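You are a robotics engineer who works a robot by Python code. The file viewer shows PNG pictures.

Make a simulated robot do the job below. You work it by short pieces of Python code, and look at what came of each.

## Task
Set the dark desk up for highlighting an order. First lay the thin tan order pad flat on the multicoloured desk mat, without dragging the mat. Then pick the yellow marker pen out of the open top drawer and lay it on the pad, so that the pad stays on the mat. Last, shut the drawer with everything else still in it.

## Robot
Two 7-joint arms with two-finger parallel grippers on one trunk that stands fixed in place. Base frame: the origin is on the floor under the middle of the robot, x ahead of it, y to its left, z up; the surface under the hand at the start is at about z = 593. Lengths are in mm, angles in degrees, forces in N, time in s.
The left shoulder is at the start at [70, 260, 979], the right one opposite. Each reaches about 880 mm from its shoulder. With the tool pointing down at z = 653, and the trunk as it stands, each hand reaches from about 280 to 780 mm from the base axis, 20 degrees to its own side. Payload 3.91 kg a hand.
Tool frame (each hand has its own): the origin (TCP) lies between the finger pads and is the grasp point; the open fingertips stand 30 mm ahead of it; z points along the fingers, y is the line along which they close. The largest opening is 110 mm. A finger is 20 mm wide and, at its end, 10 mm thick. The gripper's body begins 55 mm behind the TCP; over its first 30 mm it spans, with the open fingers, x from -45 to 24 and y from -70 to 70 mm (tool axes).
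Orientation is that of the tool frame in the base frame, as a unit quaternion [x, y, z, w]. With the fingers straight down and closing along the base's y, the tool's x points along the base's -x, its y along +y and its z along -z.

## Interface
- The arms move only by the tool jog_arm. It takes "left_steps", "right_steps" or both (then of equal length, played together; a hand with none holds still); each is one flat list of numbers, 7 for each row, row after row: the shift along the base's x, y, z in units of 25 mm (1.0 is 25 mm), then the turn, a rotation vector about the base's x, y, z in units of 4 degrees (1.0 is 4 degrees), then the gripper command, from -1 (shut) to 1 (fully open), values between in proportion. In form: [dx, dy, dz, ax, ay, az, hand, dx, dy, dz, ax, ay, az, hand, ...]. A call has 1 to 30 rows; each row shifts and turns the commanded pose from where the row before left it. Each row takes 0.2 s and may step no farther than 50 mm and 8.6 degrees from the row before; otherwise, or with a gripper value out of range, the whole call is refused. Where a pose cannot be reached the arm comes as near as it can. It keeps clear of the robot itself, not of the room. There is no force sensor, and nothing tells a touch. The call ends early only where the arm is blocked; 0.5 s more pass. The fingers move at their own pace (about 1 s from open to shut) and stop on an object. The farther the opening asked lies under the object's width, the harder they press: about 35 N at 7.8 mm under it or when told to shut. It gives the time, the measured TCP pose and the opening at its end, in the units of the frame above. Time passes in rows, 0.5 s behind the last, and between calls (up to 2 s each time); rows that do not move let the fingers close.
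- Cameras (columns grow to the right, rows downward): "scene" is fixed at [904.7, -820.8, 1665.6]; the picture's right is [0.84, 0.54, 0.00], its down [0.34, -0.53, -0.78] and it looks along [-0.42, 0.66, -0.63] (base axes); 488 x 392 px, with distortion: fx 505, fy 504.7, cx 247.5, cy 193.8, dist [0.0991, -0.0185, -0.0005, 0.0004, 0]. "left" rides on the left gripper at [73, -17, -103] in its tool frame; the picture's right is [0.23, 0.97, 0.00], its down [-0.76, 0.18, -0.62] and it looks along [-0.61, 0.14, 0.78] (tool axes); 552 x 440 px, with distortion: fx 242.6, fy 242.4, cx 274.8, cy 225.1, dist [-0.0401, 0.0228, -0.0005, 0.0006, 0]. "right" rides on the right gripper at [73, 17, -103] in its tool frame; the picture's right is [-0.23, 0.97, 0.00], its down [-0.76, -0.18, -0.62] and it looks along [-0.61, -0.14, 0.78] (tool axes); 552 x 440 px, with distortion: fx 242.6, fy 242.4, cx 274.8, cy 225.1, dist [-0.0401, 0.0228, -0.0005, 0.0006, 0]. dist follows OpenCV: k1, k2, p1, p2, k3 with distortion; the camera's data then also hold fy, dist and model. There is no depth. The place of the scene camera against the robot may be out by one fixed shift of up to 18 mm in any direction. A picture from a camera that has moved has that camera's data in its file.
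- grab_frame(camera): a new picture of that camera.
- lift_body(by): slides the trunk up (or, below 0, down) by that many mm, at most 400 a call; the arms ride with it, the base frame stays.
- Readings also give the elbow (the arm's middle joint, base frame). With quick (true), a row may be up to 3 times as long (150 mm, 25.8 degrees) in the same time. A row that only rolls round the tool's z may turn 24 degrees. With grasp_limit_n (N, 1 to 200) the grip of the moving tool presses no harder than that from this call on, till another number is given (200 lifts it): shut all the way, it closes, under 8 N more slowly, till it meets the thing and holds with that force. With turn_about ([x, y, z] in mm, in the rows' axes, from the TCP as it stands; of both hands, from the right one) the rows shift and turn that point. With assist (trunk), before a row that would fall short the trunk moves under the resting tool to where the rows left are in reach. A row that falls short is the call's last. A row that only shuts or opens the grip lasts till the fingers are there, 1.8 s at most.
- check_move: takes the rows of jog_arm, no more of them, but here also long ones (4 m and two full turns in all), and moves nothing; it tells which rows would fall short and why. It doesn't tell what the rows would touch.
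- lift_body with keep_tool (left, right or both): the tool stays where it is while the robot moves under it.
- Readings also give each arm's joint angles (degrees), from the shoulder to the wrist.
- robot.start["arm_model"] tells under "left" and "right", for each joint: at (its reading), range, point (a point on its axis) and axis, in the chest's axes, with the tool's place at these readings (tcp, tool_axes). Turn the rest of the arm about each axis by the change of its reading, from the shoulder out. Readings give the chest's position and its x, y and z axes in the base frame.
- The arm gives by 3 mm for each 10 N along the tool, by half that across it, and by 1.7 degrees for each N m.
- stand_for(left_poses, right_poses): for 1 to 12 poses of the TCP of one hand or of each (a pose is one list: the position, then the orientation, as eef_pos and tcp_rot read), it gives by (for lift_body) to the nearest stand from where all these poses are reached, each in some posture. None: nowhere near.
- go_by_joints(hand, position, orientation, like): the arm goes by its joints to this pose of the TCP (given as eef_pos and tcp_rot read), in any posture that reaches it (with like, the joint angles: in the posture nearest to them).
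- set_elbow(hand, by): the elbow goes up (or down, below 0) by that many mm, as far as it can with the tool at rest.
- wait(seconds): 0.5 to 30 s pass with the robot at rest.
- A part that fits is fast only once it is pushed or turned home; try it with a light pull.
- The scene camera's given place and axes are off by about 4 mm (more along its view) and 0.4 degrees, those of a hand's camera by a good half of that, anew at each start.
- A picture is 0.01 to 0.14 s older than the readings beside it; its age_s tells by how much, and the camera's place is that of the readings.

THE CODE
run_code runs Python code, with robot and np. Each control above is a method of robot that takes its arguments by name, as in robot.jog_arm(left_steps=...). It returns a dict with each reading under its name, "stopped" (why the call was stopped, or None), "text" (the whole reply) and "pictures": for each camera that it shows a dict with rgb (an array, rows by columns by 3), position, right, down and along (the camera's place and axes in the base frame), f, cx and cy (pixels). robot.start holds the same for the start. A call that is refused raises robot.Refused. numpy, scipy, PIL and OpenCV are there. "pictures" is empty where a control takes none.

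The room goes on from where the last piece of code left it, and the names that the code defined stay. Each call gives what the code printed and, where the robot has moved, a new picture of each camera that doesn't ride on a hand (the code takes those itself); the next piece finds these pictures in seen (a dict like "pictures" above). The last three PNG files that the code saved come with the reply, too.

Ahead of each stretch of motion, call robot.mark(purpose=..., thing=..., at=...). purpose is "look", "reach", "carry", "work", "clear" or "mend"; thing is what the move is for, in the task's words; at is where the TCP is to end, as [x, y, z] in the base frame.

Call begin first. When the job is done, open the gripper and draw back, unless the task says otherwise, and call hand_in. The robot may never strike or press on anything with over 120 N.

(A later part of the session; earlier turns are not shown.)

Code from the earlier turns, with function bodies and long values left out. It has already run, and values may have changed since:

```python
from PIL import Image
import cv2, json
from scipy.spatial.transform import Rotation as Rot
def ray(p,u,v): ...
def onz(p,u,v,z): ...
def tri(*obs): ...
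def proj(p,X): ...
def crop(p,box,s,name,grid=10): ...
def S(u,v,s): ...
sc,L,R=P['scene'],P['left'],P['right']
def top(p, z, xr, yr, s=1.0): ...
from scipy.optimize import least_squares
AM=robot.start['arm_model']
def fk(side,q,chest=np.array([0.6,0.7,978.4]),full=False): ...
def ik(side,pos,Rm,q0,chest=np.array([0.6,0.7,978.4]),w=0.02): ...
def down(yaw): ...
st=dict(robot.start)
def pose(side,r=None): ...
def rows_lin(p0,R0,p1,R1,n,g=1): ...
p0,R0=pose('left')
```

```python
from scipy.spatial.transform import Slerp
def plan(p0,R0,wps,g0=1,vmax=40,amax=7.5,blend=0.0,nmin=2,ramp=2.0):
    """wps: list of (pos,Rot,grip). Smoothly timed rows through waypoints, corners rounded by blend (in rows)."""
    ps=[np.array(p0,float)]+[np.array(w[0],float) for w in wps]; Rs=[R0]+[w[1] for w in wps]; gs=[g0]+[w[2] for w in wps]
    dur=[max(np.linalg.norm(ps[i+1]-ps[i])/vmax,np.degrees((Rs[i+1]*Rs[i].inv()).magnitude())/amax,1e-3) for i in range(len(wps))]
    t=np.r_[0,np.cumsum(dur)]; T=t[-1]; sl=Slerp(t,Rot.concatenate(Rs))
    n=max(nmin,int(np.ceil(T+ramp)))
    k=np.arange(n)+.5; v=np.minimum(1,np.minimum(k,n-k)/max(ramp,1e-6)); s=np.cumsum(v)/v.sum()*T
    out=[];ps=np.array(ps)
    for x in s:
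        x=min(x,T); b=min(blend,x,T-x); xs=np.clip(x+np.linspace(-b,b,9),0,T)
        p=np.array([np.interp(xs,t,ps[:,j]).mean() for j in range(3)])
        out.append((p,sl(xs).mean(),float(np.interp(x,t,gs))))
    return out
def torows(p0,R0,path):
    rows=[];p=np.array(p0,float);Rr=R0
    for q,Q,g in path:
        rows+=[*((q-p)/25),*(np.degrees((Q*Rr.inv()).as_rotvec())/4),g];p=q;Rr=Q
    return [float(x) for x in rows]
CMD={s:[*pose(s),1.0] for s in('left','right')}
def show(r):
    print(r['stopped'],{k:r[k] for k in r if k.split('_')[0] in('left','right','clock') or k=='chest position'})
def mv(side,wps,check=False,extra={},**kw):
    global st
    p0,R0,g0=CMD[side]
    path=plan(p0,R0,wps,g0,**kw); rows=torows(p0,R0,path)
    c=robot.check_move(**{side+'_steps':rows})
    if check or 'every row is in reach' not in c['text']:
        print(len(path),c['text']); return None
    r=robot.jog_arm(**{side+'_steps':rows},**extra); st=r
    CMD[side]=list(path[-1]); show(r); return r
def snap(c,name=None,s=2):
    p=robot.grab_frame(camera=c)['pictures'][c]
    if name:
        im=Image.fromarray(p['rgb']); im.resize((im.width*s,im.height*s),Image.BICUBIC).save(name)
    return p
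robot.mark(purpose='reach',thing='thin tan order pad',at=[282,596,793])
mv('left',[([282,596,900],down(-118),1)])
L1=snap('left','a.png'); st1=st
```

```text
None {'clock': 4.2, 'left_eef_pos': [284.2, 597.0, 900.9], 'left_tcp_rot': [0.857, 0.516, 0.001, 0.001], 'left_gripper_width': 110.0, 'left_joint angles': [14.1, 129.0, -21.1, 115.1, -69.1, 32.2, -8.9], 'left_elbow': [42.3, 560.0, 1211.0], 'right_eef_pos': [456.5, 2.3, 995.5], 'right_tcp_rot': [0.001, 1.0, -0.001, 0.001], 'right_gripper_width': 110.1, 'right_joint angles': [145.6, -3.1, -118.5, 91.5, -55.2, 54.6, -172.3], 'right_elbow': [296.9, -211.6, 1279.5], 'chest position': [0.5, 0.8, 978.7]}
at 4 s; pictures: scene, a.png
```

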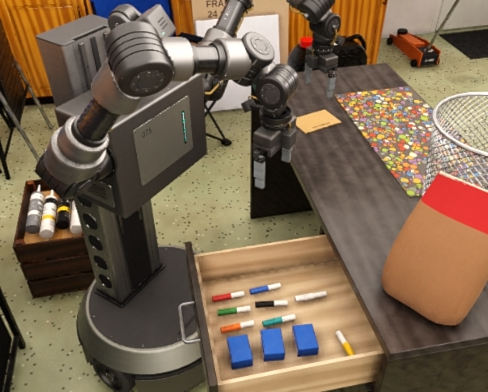

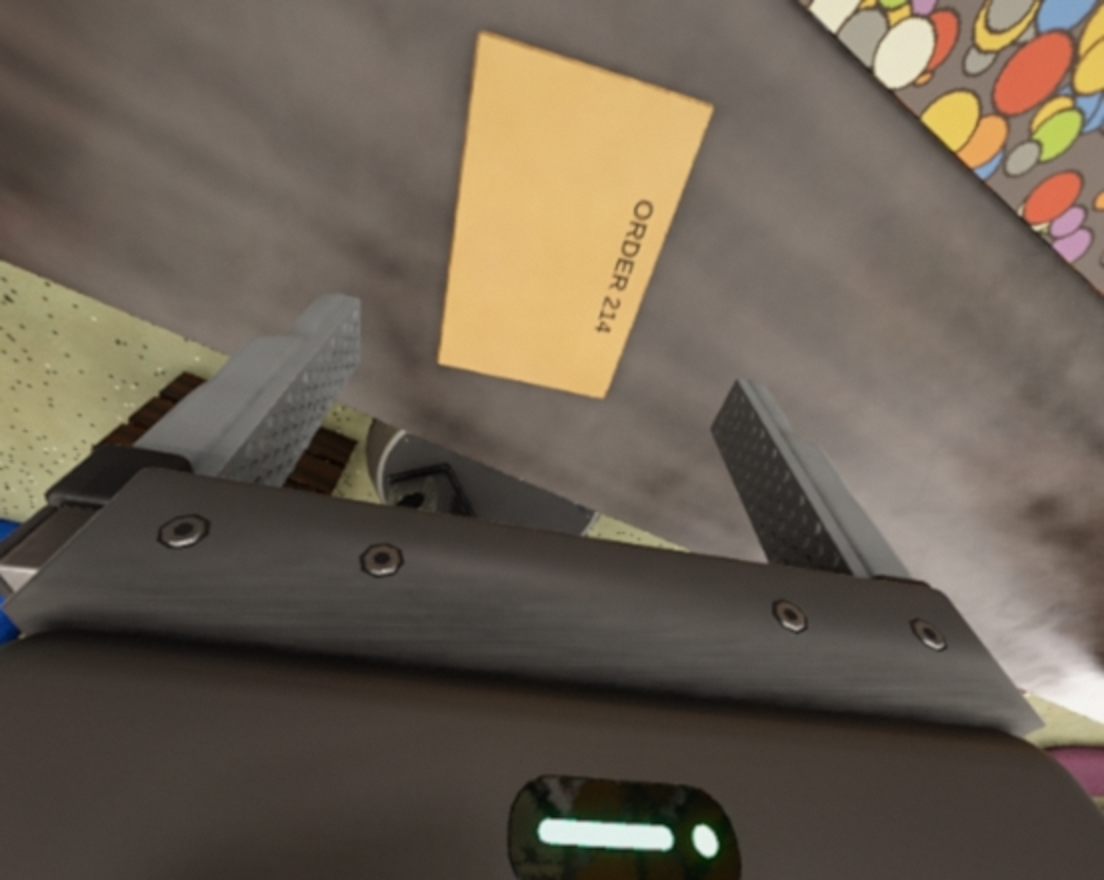

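```python
from scipy.ndimage import map_coordinates
def edge_pts(p,a,b,chan=lambda im:im[...,0].astype(float)-im[...,2],w=4,n=30,t0=.1,t1=.9):
    I=chan(p['rgb']);a=np.array(a,float);b=np.array(b,float);d=(b-a)/np.linalg.norm(b-a);nn=np.array([-d[1],d[0]]);out=[]
    ss=np.arange(-w,w+.01,.1)
    for t in np.linspace(t0,t1,n):
        c=a+(b-a)*t; pr=np.mean([map_coordinates(I,[c[1]+nn[1]*ss+d[1]*k,c[0]+nn[0]*ss+d[0]*k],order=3) for k in(-1,0,1)],0)
        g=np.abs(np.gradient(pr)); g2=np.clip(g-.5*g.max(),0,None); out.append(c+nn*(g2@ss)/g2.sum())
    return np.array(out)
def fitline(X):
    c=X.mean(0);u,s,vt=np.linalg.svd(X-c);return c,vt[0]
def quad(p,cs,z,**kw):
    ls=[fitline(np.array([onz(p,*q,z)[:2] for q in edge_pts(p,cs[i],cs[(i+1)%4],**kw)])) for i in range(4)]
    C=[]
    for i in range(4):
        (a,d),(b,e)=ls[i-1],ls[i]; t=np.linalg.solve(np.c_[d,-e],b-a);C.append(a+d*t[0])
    C=np.array(C)
    print('z',z,'corners',C.round(1).tolist(),'centre',C.mean(0).round(1),'sides',[round(float(np.linalg.norm(C[i]-C[(i+1)%4])),1) for i in range(4)],'ang',[round(float(np.degrees(np.arctan2(*(C[(i+1)%4]-C[i])[::-1]))),1) for i in range(4)])
    return C
cs1=[S(480,31,2),S(714,105,2),S(604,398,2),S(439,362,2)]
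for z in (755,760,765,770): quad(L1,cs1,z,chan=lambda im:im[...,0].astype(float))
print(tri((L1,*cs1[1]),(sc,324.2,108.2)))
print(tri((L1,*cs1[2]),(sc,305.2,133.2)))
print(tri((L1,*cs1[1]),(L,529,33)))
print(L1['position'],L1['along'])
Image.fromarray(np.hstack([top(L1,760,(250,550),(500,800),2.2),top(L,760,(250,550),(500,800),2.2)])).save('a.png')
crop(L1,(140,130,200,200),12,'b.png');crop(L1,(340,175,400,245),12,'c.png')
```

```text
z 755 corners [[280.9, 687.3], [368.1, 639.7], [295.5, 508.4], [208.5, 556.3]] centre [288.3 597.9] sides [99.4, 150.0, 99.3, 149.8] ang [-28.7, -118.9, 151.2, 61.1]
z 760 corners [[281.4, 687.0], [366.8, 640.2], [295.7, 511.6], [210.5, 558.5]] centre [288.6 599.3] sides [97.4, 147.0, 97.3, 146.7] ang [-28.7, -118.9, 151.2, 61.1]
z 765 corners [[281.9, 686.6], [365.5, 640.8], [295.9, 514.9], [212.4, 560.8]] centre [288.9 600.8] sides [95.3, 143.9, 95.3, 143.7] ang [-28.7, -118.9, 151.2, 61.1]
z 770 corners [[282.4, 686.2], [364.2, 641.4], [296.1, 518.1], [214.3, 563.1]] centre [289.2 602.2] sides [93.3, 140.9, 93.3, 140.7] ang [-28.7, -118.9, 151.2, 61.1]
(array([326.6, 633.1, 811.4]), [29.3, 29.3])
(array([292.6, 510.4, 760. ]), [3.5, 3.5])
(array([364.8, 637.9, 753.5]), [3.8, 3.8])
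[ 304.1  668.5 1001.8] [-0.158  -0.6035 -0.7816]
at 4 s; pictures: a.png, b.png, c.png
```

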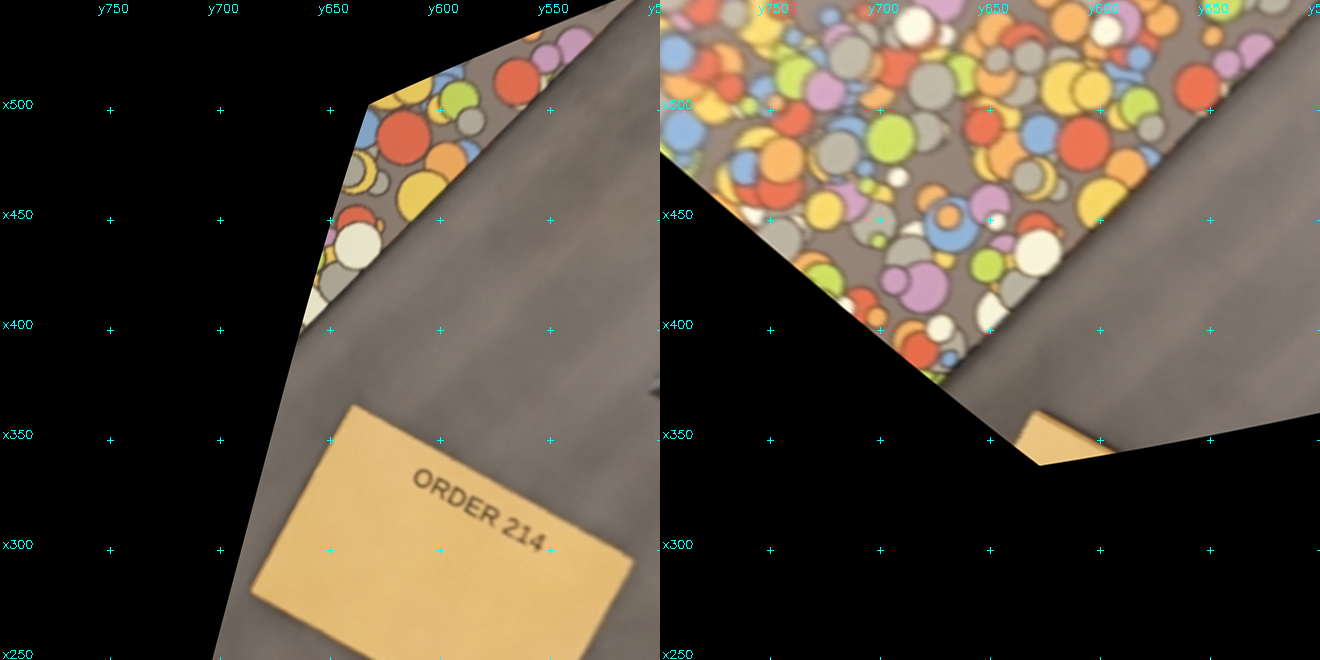

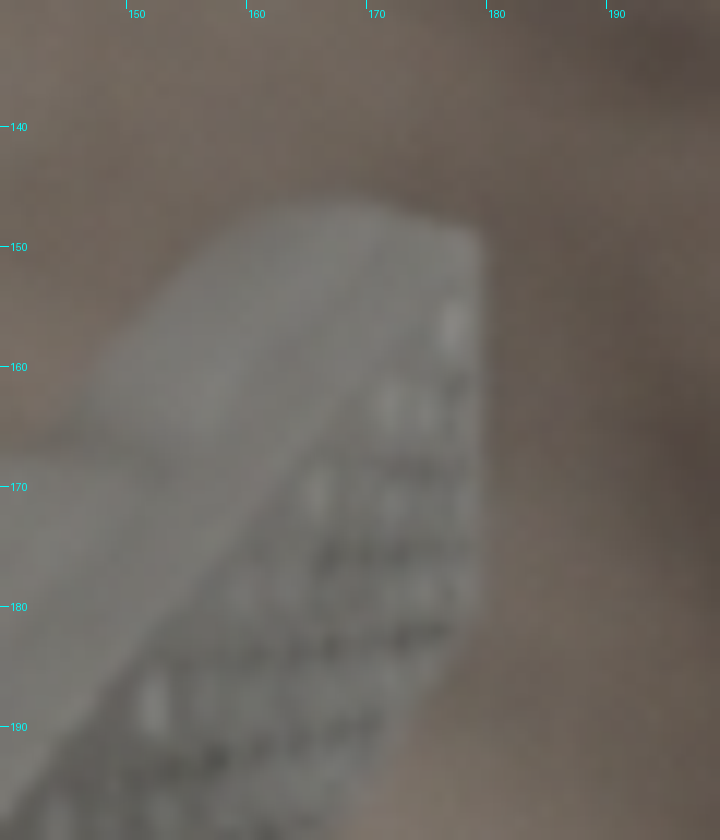

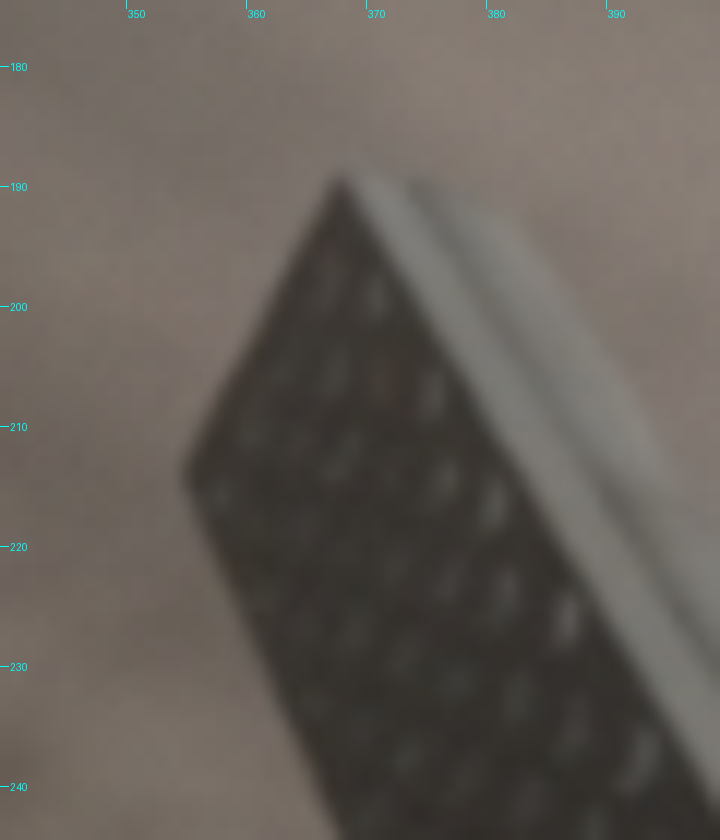

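```python
p,Rr=pose('left',st1)
tips_px={(10,-55):(179.8,148.8),(-10,-55):(180.0,181.0),(10,55):(367.8,188.8),(-10,55):(354.6,214.2)}
for (x,y),px in tips_px.items():
    o,d=ray(L1,*px); o=Rr.inv().apply(o-p); d=Rr.inv().apply(d)
    print((x,y),proj(L1,p+Rr.apply([x,y,30])).round(1),px,'at z30',(o+d*(30-o[2])/d[2]).round(1),'at y',(o+d*(y-o[1])/d[1]).round(1))
print(o)
# mat features, two left-camera views
def blob(im,x,y,tol=35):
    m=np.zeros((im.shape[0]+2,im.shape[1]+2),np.uint8)
    cv2.floodFill(im.copy(),m,(x,y),0,(tol,)*3,(tol,)*3,cv2.FLOODFILL_FIXED_RANGE|cv2.FLOODFILL_MASK_ONLY|4)
    ys,xs=np.nonzero(m[1:-1,1:-1]);return xs.mean(),ys.mean()
A=top(L1,760,(250,550),(500,800),2.2);B=top(L,760,(250,550),(500,800),2.2)
for a,b in [((358,245),(378,253)),((404,137),(424,143)),((517,82),(538,88)),((459,101),(480,107))]:
    xa=blob(A,*a);xb=blob(B,*b)
    Xa=[550-xa[1]/2.2,800-xa[0]/2.2,760];Xb=[550-xb[1]/2.2,800-xb[0]/2.2,760]
    print(tri((L1,*proj(L1,Xa)[0]),(L,*proj(L,Xb)[0])))
```

```text
(10, -55) [[181.2 151.9]] (179.8, 148.8) at z30 [ 11.7 -55.8  30. ] at y [ 12.9 -55.   27.5]
(-10, -55) [[181.4 182.8]] (180.0, 181.0) at z30 [ -8.9 -55.8  30. ] at y [ -7.2 -55.   27.3]
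(10, 55) [[362.7 190.5]] (367.8, 188.8) at z30 [11.9 57.5 30. ] at y [14.  55.  25.5]
(-10, 55) [[349.5 215.7]] (354.6, 214.2) at z30 [-8.  57.8 30. ] at y [-5. 55. 25.]
[  72.5710058   -15.58770979 -100.89371844]
(array([438.3, 635.5, 754.4]), [3.3, 3.3])
(array([488.5, 614.3, 754.2]), [3.2, 3.2])
(array([514.7, 561.5, 753.7]), [3.2, 3.2])
(array([506.8, 589.3, 754.2]), [3.1, 3.1])
at 4 s; pictures: none, as the robot has not moved
```

```python
def sync(side):
    CMD[side][0],CMD[side][1]=pose(side)
sync('left')
mv('left',[([286.8,596.9,812],down(-118.8),1)],vmax=25)
L2=snap('left','a.png'); st2=st
p,Rr=pose('left')
c=[proj(L2,[*q,755])[0] for q in [[280.9, 687.3], [368.1, 639.7], [295.5, 508.4], [208.5, 556.3]]]
print(np.round(c,1))
```

```text
None {'clock': 5.7, 'left_eef_pos': [286.9, 596.1, 812.5], 'left_tcp_rot': [0.86, 0.51, 0.0, 0.001], 'left_gripper_width': 110.0, 'left_joint angles': [12.8, 119.5, -26.8, 118.4, -65.4, 19.6, -6.3], 'left_elbow': [57.9, 598.6, 1156.5], 'right_eef_pos': [456.5, 2.3, 995.5], 'right_tcp_rot': [0.001, 1.0, -0.001, 0.001], 'right_gripper_width': 110.1, 'right_joint angles': [145.6, -3.1, -118.5, 91.5, -55.2, 54.6, -172.3], 'right_elbow': [296.9, -211.6, 1279.5], 'chest position': [0.5, 0.8, 978.7]}
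[[211.3   5.3]
 [394.9  60.5]
 [308.8 251.1]
 [198.5 232.4]]
at 6 s; pictures: scene, a.png
```

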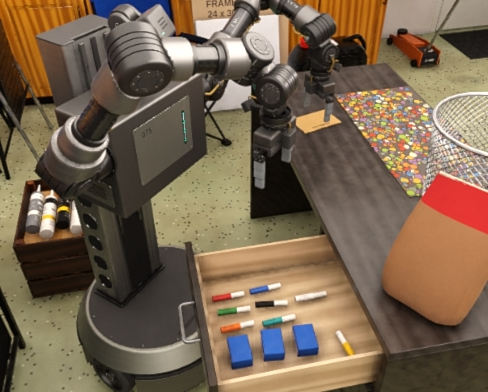

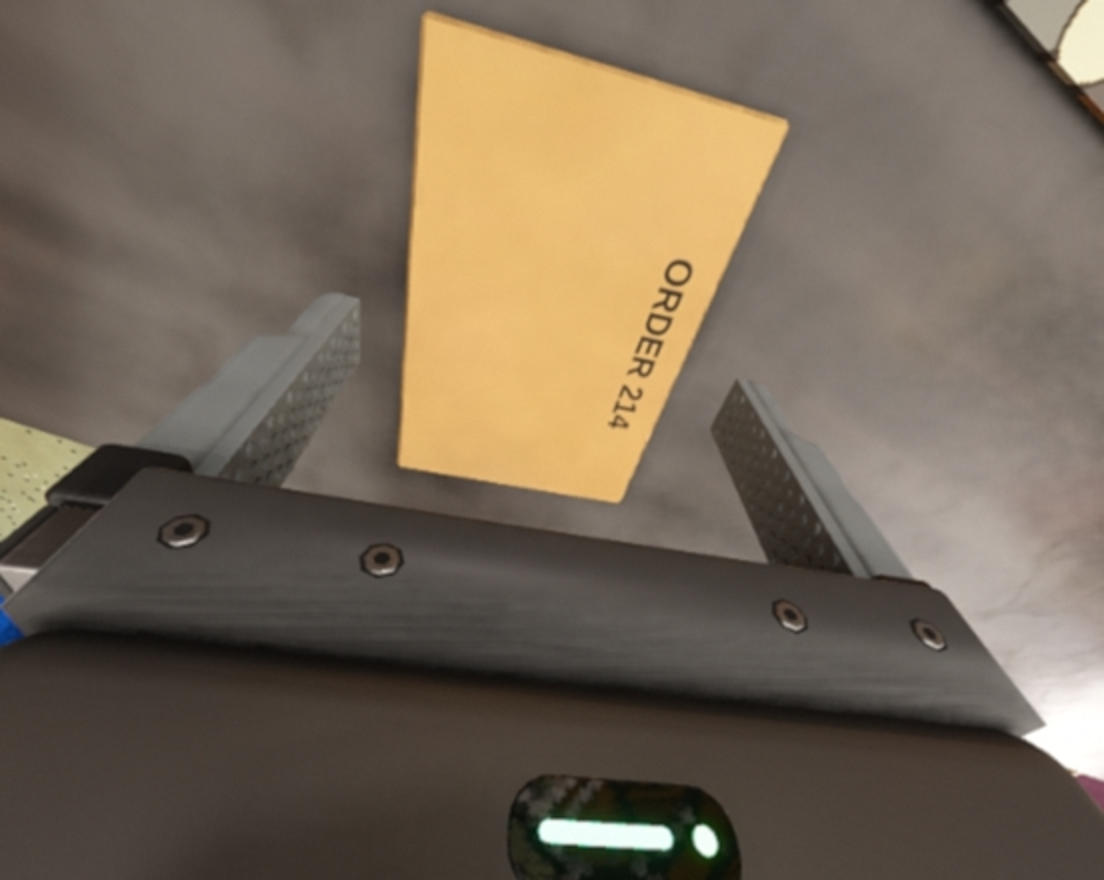

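```python
cs2=[S(424,12,2),S(789,122,2),S(622,502,2),S(398,465,2)]
for z in (750,753,756):
    C1=quad(L1,cs1,z,chan=lambda im:im[...,0].astype(float))
    C2=quad(L2,cs2,z,chan=lambda im:im[...,0].astype(float))
    print(Rr.inv().apply(np.c_[C2,[z]*4]-p).round(1))
crop(L2,(360,35,410,85),16,'a.png');crop(L2,(195,0,245,40),16,'b.png')
```

```text
z 750 corners [[280.5, 687.7], [369.4, 639.1], [295.4, 505.1], [206.6, 554.0]] centre [288.  596.5] sides [101.4, 153.0, 101.3, 152.8] ang [-28.7, -118.9, 151.2, 61.1]
z 750 corners [[280.2, 688.3], [370.2, 638.8], [295.4, 503.1], [205.5, 552.2]] centre [287.8 595.6] sides [102.7, 155.0, 102.4, 155.3] ang [-28.8, -118.8, 151.4, 61.2]
[[ 77.8 -50.2  62.3]
 [ 77.5  52.5  62.5]
 [-77.5  52.   62.7]
 [-77.5 -50.4  62.5]]
z 753 corners [[280.8, 687.5], [368.6, 639.4], [295.5, 507.1], [207.7, 555.4]] centre [288.2 597.3] sides [100.2, 151.2, 100.1, 151.0] ang [-28.7, -118.9, 151.2, 61.1]
z 753 corners [[280.7, 687.9], [369.0, 639.4], [295.6, 506.1], [207.4, 554.3]] centre [288.2 596.9] sides [100.8, 152.1, 100.5, 152.4] ang [-28.8, -118.8, 151.4, 61.2]
[[ 77.7 -49.6  59.3]
 [ 77.4  51.2  59.5]
 [-74.7  50.7  59.7]
 [-74.8 -49.8  59.5]]
z 756 corners [[281.0, 687.3], [367.9, 639.8], [295.6, 509.0], [208.9, 556.7]] centre [288.3 598.2] sides [99.0, 149.4, 98.9, 149.2] ang [-28.7, -118.9, 151.2, 61.1]
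z 756 corners [[281.2, 687.6], [367.9, 639.9], [295.9, 509.2], [209.3, 556.4]] centre [288.6 598.3] sides [98.9, 149.3, 98.7, 149.6] ang [-28.8, -118.8, 151.4, 61.2]
[[ 77.6 -49.   56.3]
 [ 77.3  49.9  56.5]
 [-71.9  49.5  56.7]
 [-72.  -49.2  56.5]]
at 6 s; pictures: a.png, b.png
```

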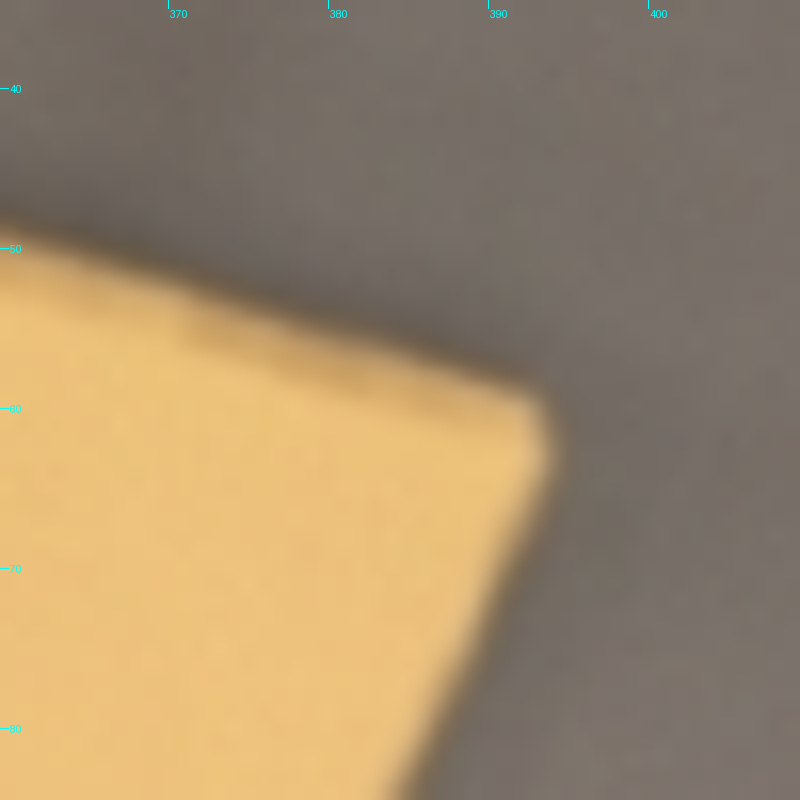

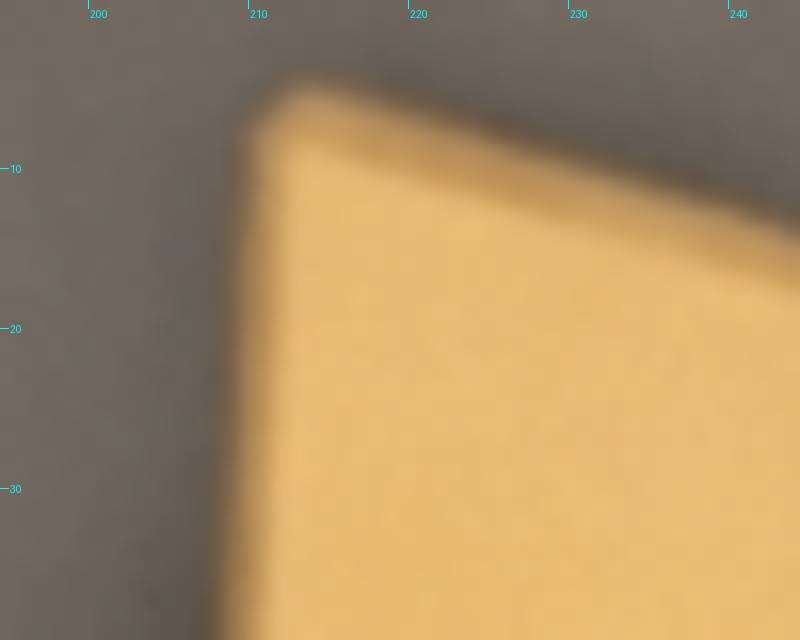

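```python
robot.mark(purpose='reach',thing='thin tan order pad',at=[287,597,778.5])
sync('left')
mv('left',[([287.0,597.0,778.5],down(-118.8),1)],vmax=9)
L3=snap('left','a.png'); st3=st
p,Rr=pose('left')
print(p)
```

```text
None {'clock': 7.2, 'left_eef_pos': [284.5, 595.4, 780.2], 'left_tcp_rot': [0.861, 0.509, 0.001, 0.0], 'left_gripper_width': 109.7, 'left_joint angles': [12.6, 116.2, -30.0, 119.0, -63.8, 14.8, -6.1], 'left_elbow': [61.4, 607.0, 1133.0], 'right_eef_pos': [455.1, 0.9, 995.1], 'right_tcp_rot': [0.001, 1.0, 0.0, 0.001], 'right_gripper_width': 110.1, 'right_joint angles': [145.6, -3.2, -118.5, 91.5, -55.2, 54.6, -172.3], 'right_elbow': [296.9, -211.6, 1279.5], 'chest position': [0.2, 0.9, 978.6]}
[284.5 595.4 780.2]
at 7 s; pictures: scene, a.png
```

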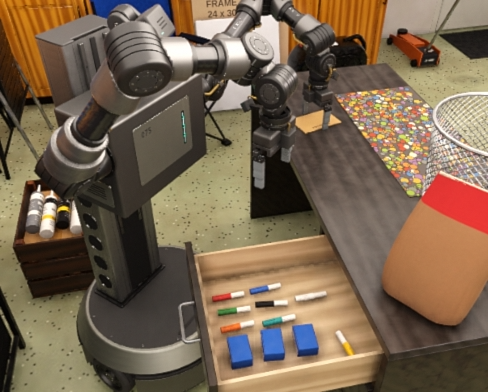

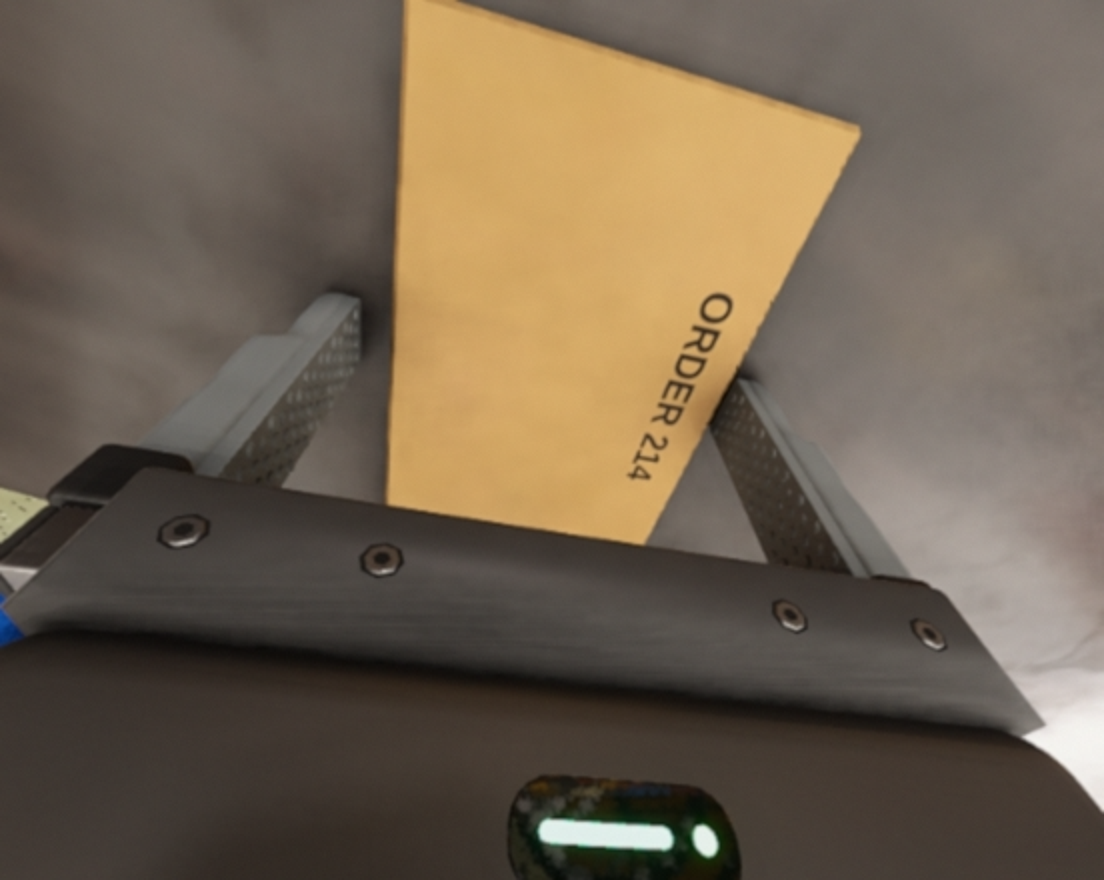

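```python
e1=edge_pts(L3,S(404,20,2),S(387,500,2),chan=lambda im:im[...,0].astype(float))
e2=edge_pts(L3,S(860,132,2),S(645,542,2),chan=lambda im:im[...,0].astype(float),t1=.5)
for z in (752,754,756,758):
    a=Rr.inv().apply(np.array([onz(L3,*q,z) for q in e1])-p);b=Rr.inv().apply(np.array([onz(L3,*q,z) for q in e2])-p)
    print(z,a[:,1].mean().round(1),b[:,1].mean().round(1),(b[:,1].mean()-a[:,1].mean()).round(1),a[0,2].round(1))
crop(L3,(150,130,230,200),10,'a.png');crop(L3,(330,160,410,240),10,'b.png')
```

```text
752 -49.7 53.1 102.8 28.3
754 -49.2 52.0 101.2 26.3
756 -48.7 50.9 99.6 24.3
758 -48.3 49.8 98.1 22.3
at 7 s; pictures: a.png, b.png
```

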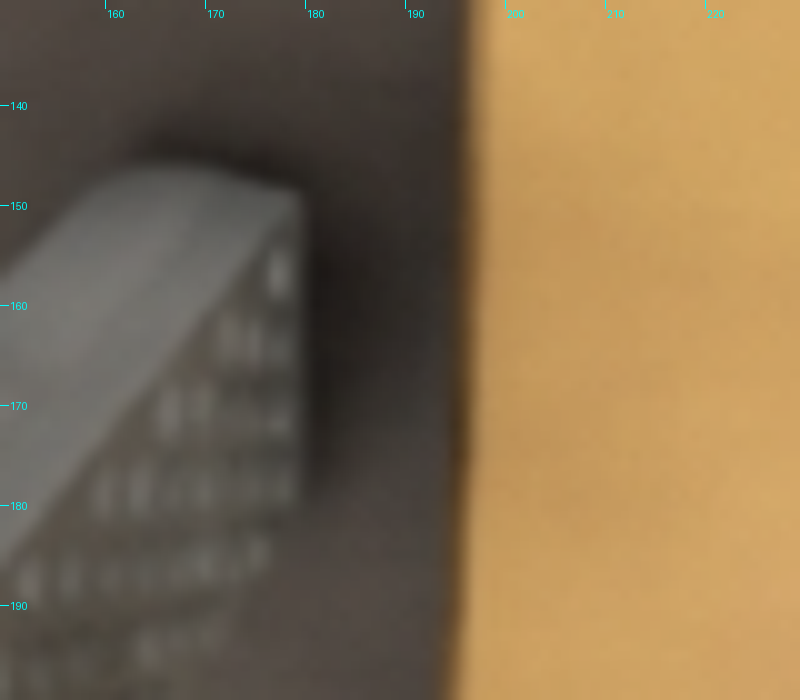

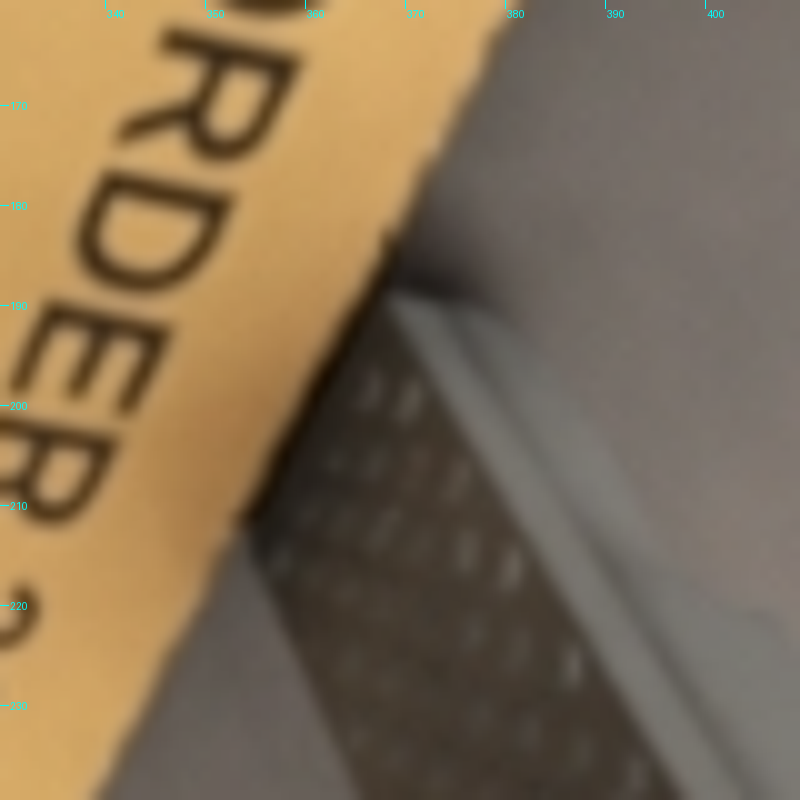

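```python
r=robot.jog_arm(left_steps=[0,0,-0.7/25,0,0,0,0.85, 0,0,0,0,0,0,-1],grasp_limit_n=18); st=r; show(r)
CMD['left'][0]=CMD['left'][0]+[0,0,-0.7]; CMD['left'][2]=-1
L4=snap('left','a.png'); st4=st
```

```text
None {'clock': 8.7, 'left_eef_pos': [284.7, 595.6, 780.2], 'left_tcp_rot': [0.861, 0.509, 0.0, 0.0], 'left_gripper_width': 99.2, 'left_joint angles': [12.5, 116.2, -29.8, 118.8, -64.0, 14.9, -6.2], 'left_elbow': [62.6, 607.0, 1136.5], 'right_eef_pos': [455.2, 1.0, 995.0], 'right_tcp_rot': [0.001, 1.0, 0.0, 0.001], 'right_gripper_width': 110.1, 'right_joint angles': [145.6, -3.2, -118.5, 91.5, -55.2, 54.6, -172.3], 'right_elbow': [296.9, -211.6, 1279.5], 'chest position': [0.3, 0.9, 978.4]}
at 9 s; pictures: scene, a.png
```

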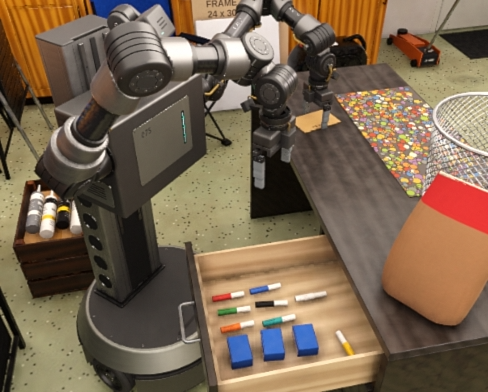

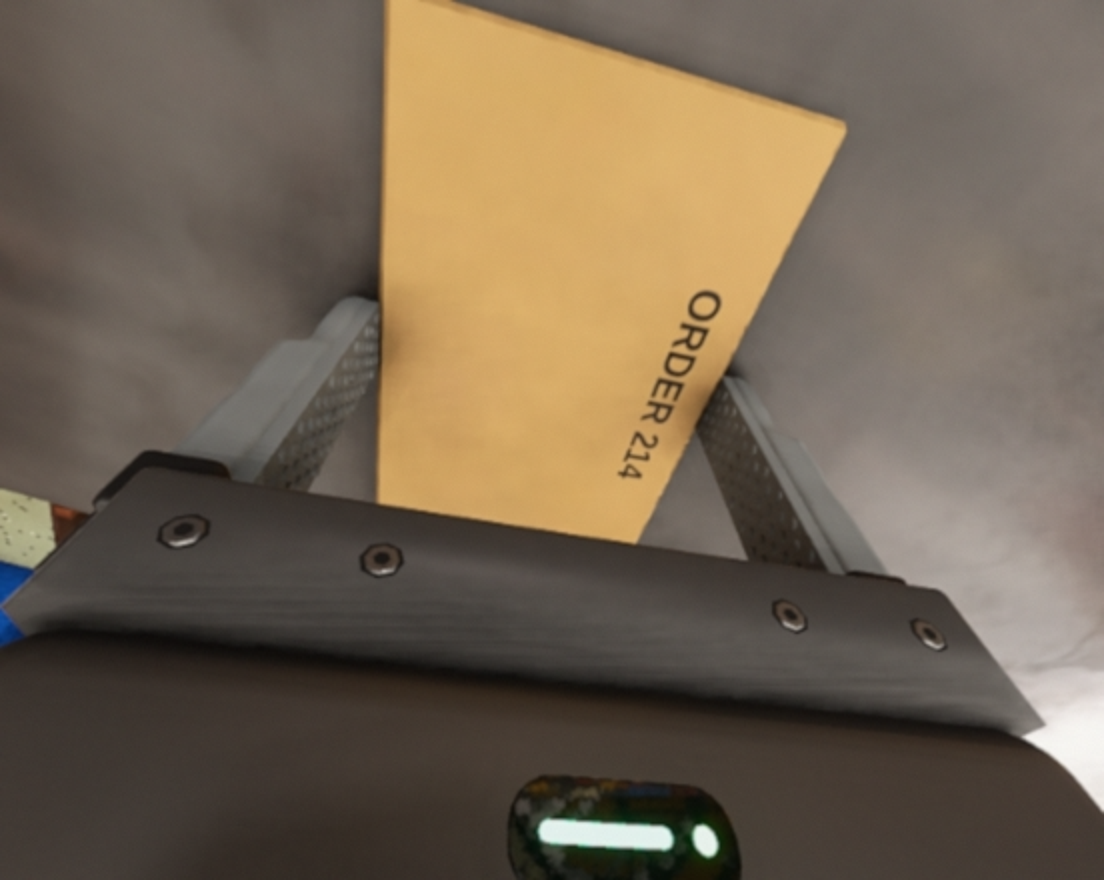

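```python
robot.mark(purpose='carry',thing='thin tan order pad',at=[548,652,784])
mv('left',[([287,597,815],down(-118.8),-1)],vmax=14)
L5=snap('left','a.png'); st5=st
print(np.abs(L5['rgb'][:250,190:420].astype(int)-L4['rgb'][:250,190:420]).mean())
sc2=seen['scene']
Image.fromarray(top(L,754,(300,800),(300,900),1.8)).save('b.png')
```

```text
None {'clock': 10.2, 'left_eef_pos': [283.7, 596.2, 813.2], 'left_tcp_rot': [0.861, 0.509, -0.001, -0.004], 'left_gripper_width': 99.2, 'left_joint angles': [13.2, 119.7, -27.0, 119.1, -65.9, 19.2, -6.1], 'left_elbow': [56.7, 598.2, 1156.3], 'right_eef_pos': [456.3, 2.6, 996.0], 'right_tcp_rot': [0.001, 1.0, -0.001, 0.001], 'right_gripper_width': 110.1, 'right_joint angles': [145.6, -3.2, -118.5, 91.5, -55.2, 54.7, -172.4], 'right_elbow': [296.9, -211.6, 1279.5], 'chest position': [0.5, 1.0, 978.8]}
15.405913043478261
at 10 s; pictures: scene, a.png, b.png
```

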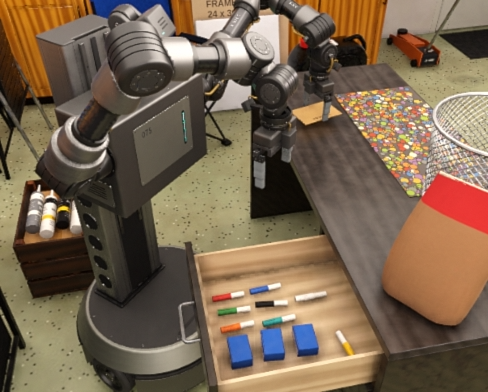

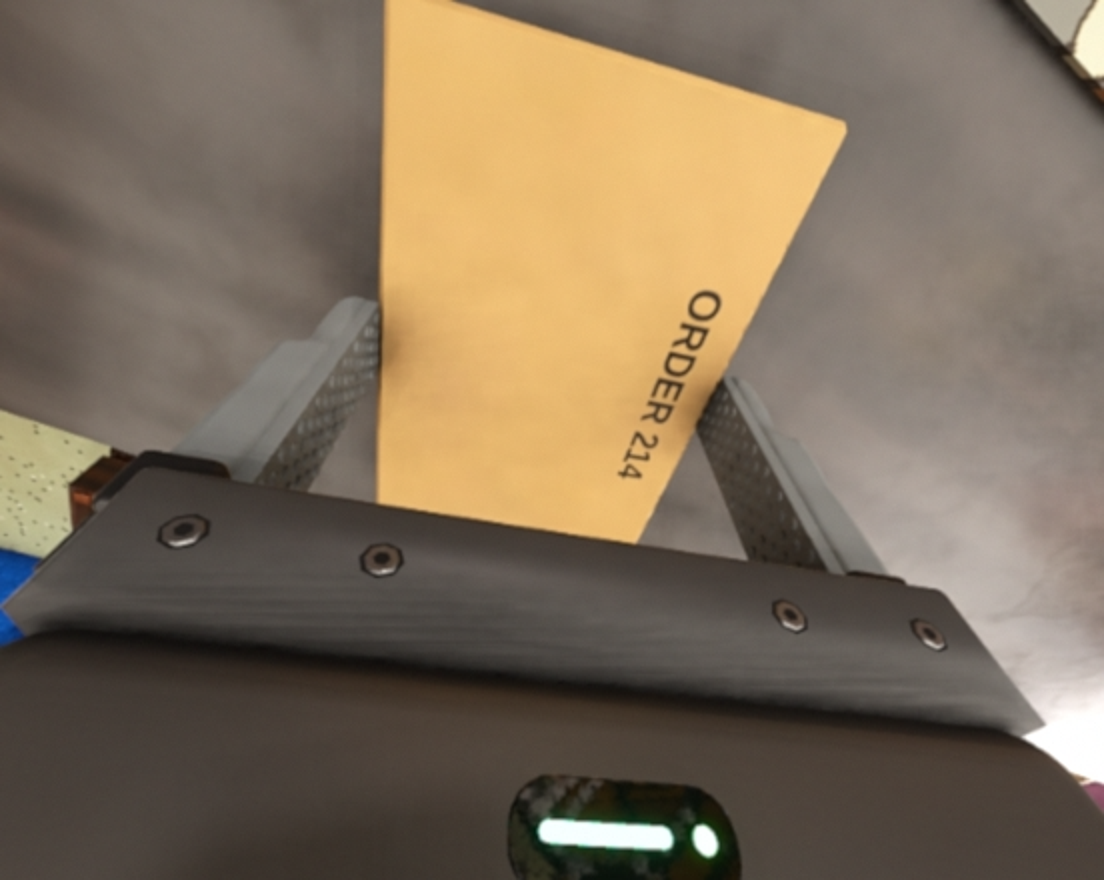

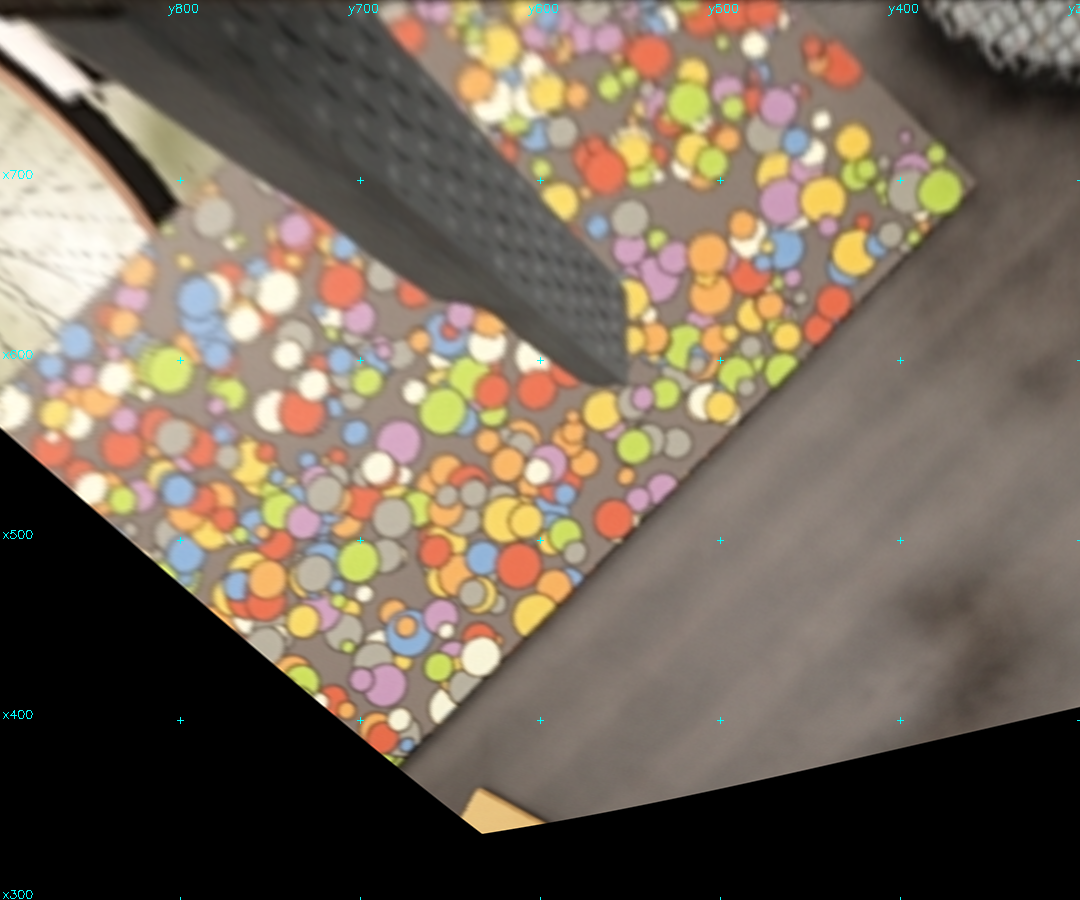

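```python
sync('left')
mv('left',[([340,610,825],down(-104),-1),([535,656,822],down(-49),-1),([550,660,797],down(-45.3),-1)],vmax=28,amax=6,blend=1.2)
L6=snap('left','a.png'); st6=st
```

```text
None {'clock': 13.6, 'left_eef_pos': [553.4, 661.2, 795.5], 'left_tcp_rot': [0.386, 0.922, -0.001, 0.001], 'left_gripper_width': 99.2, 'left_joint angles': [-62.4, 138.1, 14.7, 46.5, -57.9, 51.8, 50.9], 'left_elbow': [337.9, 507.2, 1085.1], 'right_eef_pos': [456.4, 2.6, 995.9], 'right_tcp_rot': [0.001, 1.0, -0.001, 0.001], 'right_gripper_width': 110.1, 'right_joint angles': [145.6, -3.2, -118.5, 91.5, -55.2, 54.6, -172.3], 'right_elbow': [296.9, -211.6, 1279.5], 'chest position': [0.6, 1.0, 978.8]}
at 14 s; pictures: scene, a.png
```

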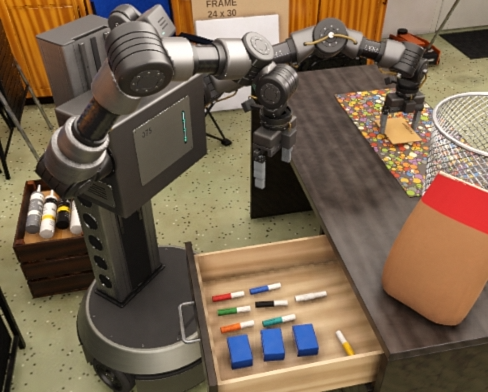

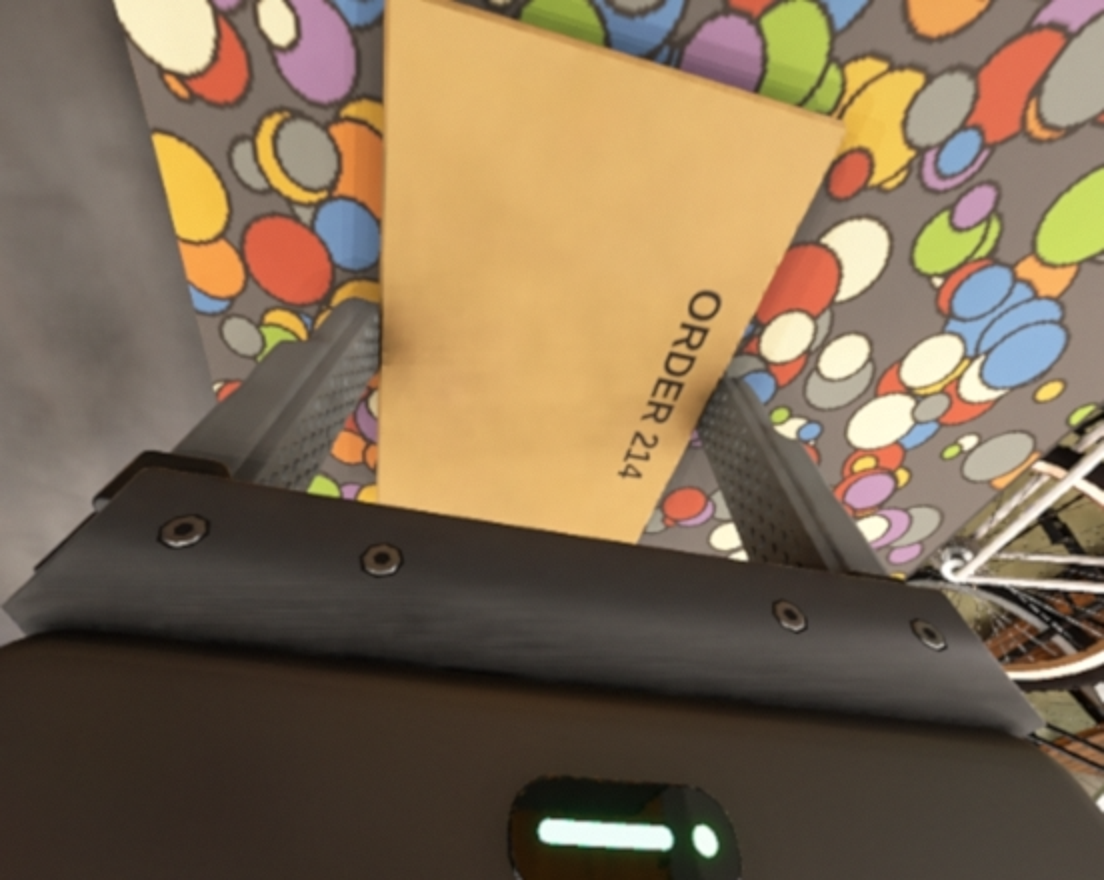

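```python
sync('left')
p,Rr=pose('left')
mv('left',[([p[0],p[1],783.8],Rr,-1)],vmax=5,ramp=1.5)
L7=snap('left','a.png'); st7=st
A=top(L6,754,(450,650),(540,800),2.5);B=top(L7,754,(450,650),(540,800),2.5)
Image.fromarray(np.hstack([A,B])).save('b.png')
```

```text
None {'clock': 14.7, 'left_eef_pos': [552.2, 660.5, 785.2], 'left_tcp_rot': [0.386, 0.922, 0.001, 0.001], 'left_gripper_width': 99.2, 'left_joint angles': [-62.8, 137.2, 16.1, 48.0, -57.4, 49.8, 51.7], 'left_elbow': [334.8, 510.9, 1083.7], 'right_eef_pos': [456.4, 2.4, 995.8], 'right_tcp_rot': [0.001, 1.0, -0.001, 0.001], 'right_gripper_width': 110.1, 'right_joint angles': [145.6, -3.2, -118.5, 91.5, -55.2, 54.6, -172.3], 'right_elbow': [296.9, -211.6, 1279.5], 'chest position': [0.6, 0.8, 978.8]}
at 15 s; pictures: scene, a.png, b.png
```

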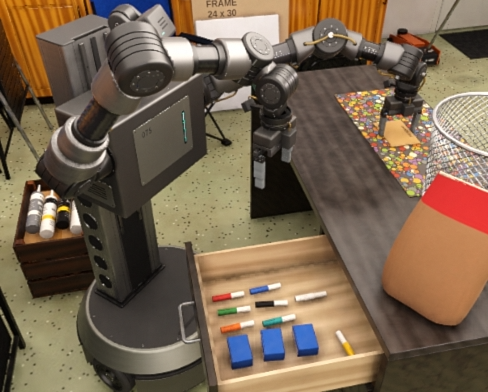

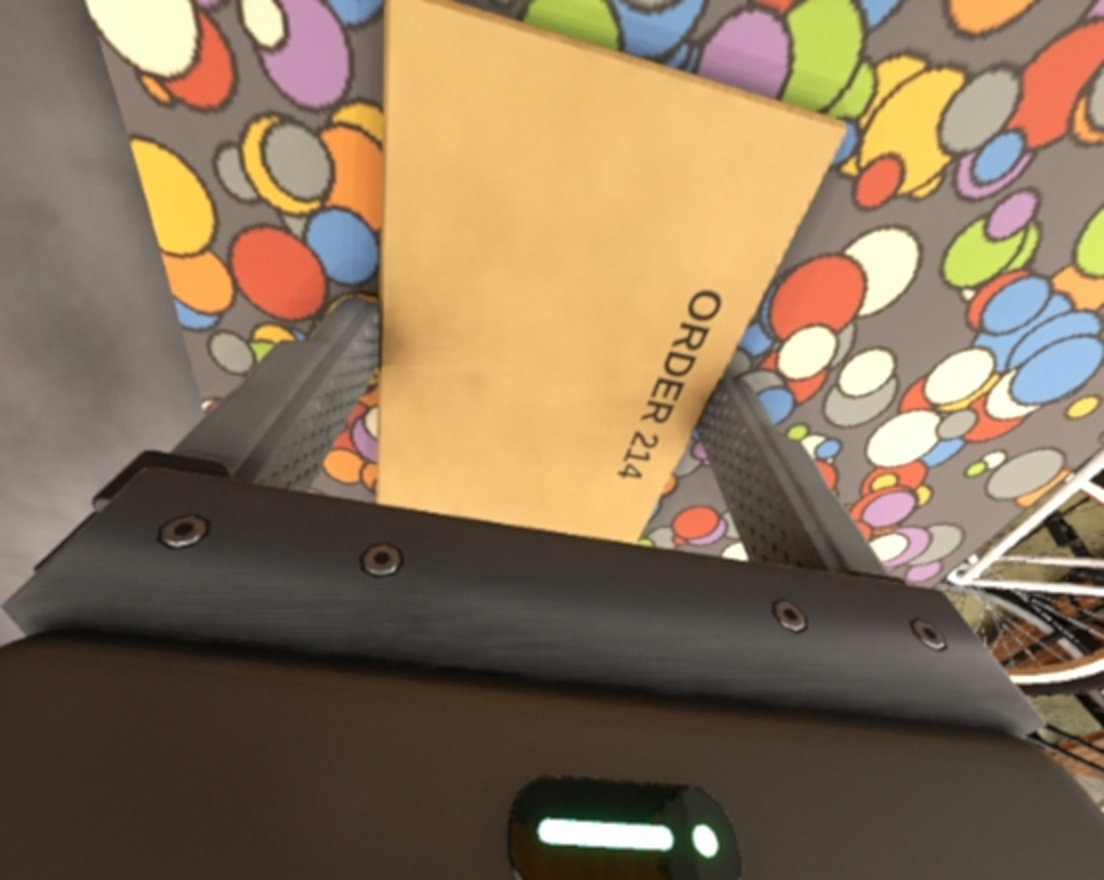

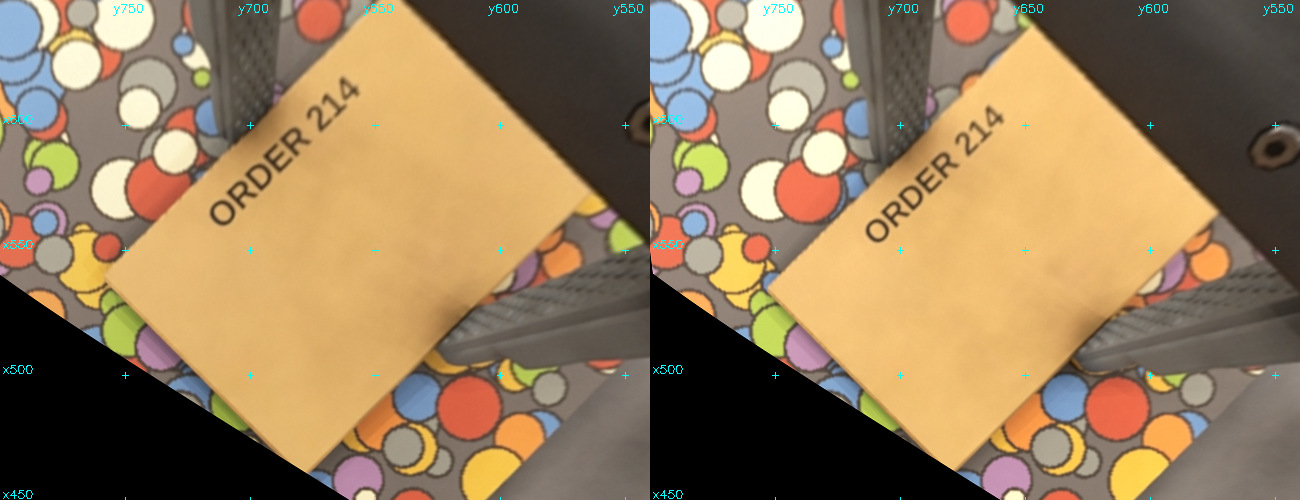

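```python
robot.mark(purpose='clear',thing='thin tan order pad',at=[552,660,784])
r=robot.jog_arm(left_steps=[0,0,-0.9/25,0,0,0,-1, 0,0,0,0,0,0,1]); st=r; show(r)
CMD['left'][2]=1
L8=snap('left','a.png')
R2=snap('right')
# desk frame: n points into the desk, t along its edge to the left
e=np.array([onz(L,*q,750) for q in edge_pts(L,S(370,2,2),S(262,106,2),chan=lambda im:im[...,1].astype(float))]); print('L edge',e[[0,-1]].round(1),(e[:,0]+e[:,1]).round(0)[[0,15,-1]])
e=np.array([onz(L,*q,750) for q in edge_pts(L,S(215,155,2),S(5,365,2),chan=lambda im:im[...,0].astype(float),w=3)]); print('L edge',e[[0,-1]].round(1),(e[:,0]+e[:,1]).round(0)[[0,15,-1]])
for uv in [S(1022,2,2),S(760,295,2),S(548,527,2)]: print('R edge',onz(R,*uv,750))
for z in (601,605,609):
    a=onz(R,273.5,198.5,z);b=onz(R,261,225,z);print(z,a,b,np.linalg.norm(a-b),np.degrees(np.arctan2(*(b-a)[1::-1])),(a+b)/2)
Image.fromarray(top(R2,603,(300,900),(-400,200),1.9)).save('b.png')
Image.fromarray(top(sc,603,(300,900),(-400,200),1.9)).save('c.png')
```

```text
None {'clock': 15.4, 'left_eef_pos': [551.4, 661.1, 785.2], 'left_tcp_rot': [0.386, 0.922, 0.001, 0.001], 'left_gripper_width': 109.9, 'left_joint angles': [-63.1, 137.2, 16.0, 47.7, -57.2, 50.0, 51.6], 'left_elbow': [335.8, 508.4, 1079.7], 'right_eef_pos': [456.3, 2.3, 995.9], 'right_tcp_rot': [0.001, 1.0, -0.001, 0.001], 'right_gripper_width': 110.1, 'right_joint angles': [145.6, -3.2, -118.5, 91.5, -55.2, 54.6, -172.3], 'right_elbow': [296.9, -211.6, 1279.5], 'chest position': [0.5, 0.8, 978.8]}
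L edge [[423.6 248.4 750. ]
 [473.1 198.7 750. ]] [672. 672. 672.]
L edge [[528.5 143.2 750. ]
 [687.1 -14.1 750. ]] [672. 672. 673.]
R edge [416.08552591 266.66785175 750.        ]
R edge [547.15763264 139.31993756 750.        ]
R edge [755.48674178 -70.48704697 750.        ]
601 [690.37398018 -56.52003794 601.        ] [ 762.78390026 -107.36051484  601.        ] 88.47570637066379 -35.073473163577745 [726.57894022 -81.94027639 601.        ]
605 [687.91690854 -55.91739022 605.        ] [ 759.74592272 -106.35000128  605.        ] 87.76591329909805 -35.073473163577766 [723.83141563 -81.13369575 605.        ]
609 [685.45983689 -55.3147425  609.        ] [ 756.70794518 -105.33948773  609.        ] 87.05612022753239 -35.07347316357773 [721.08389104 -80.32711512 609.        ]
at 15 s; pictures: scene, a.png, b.png, c.png
```

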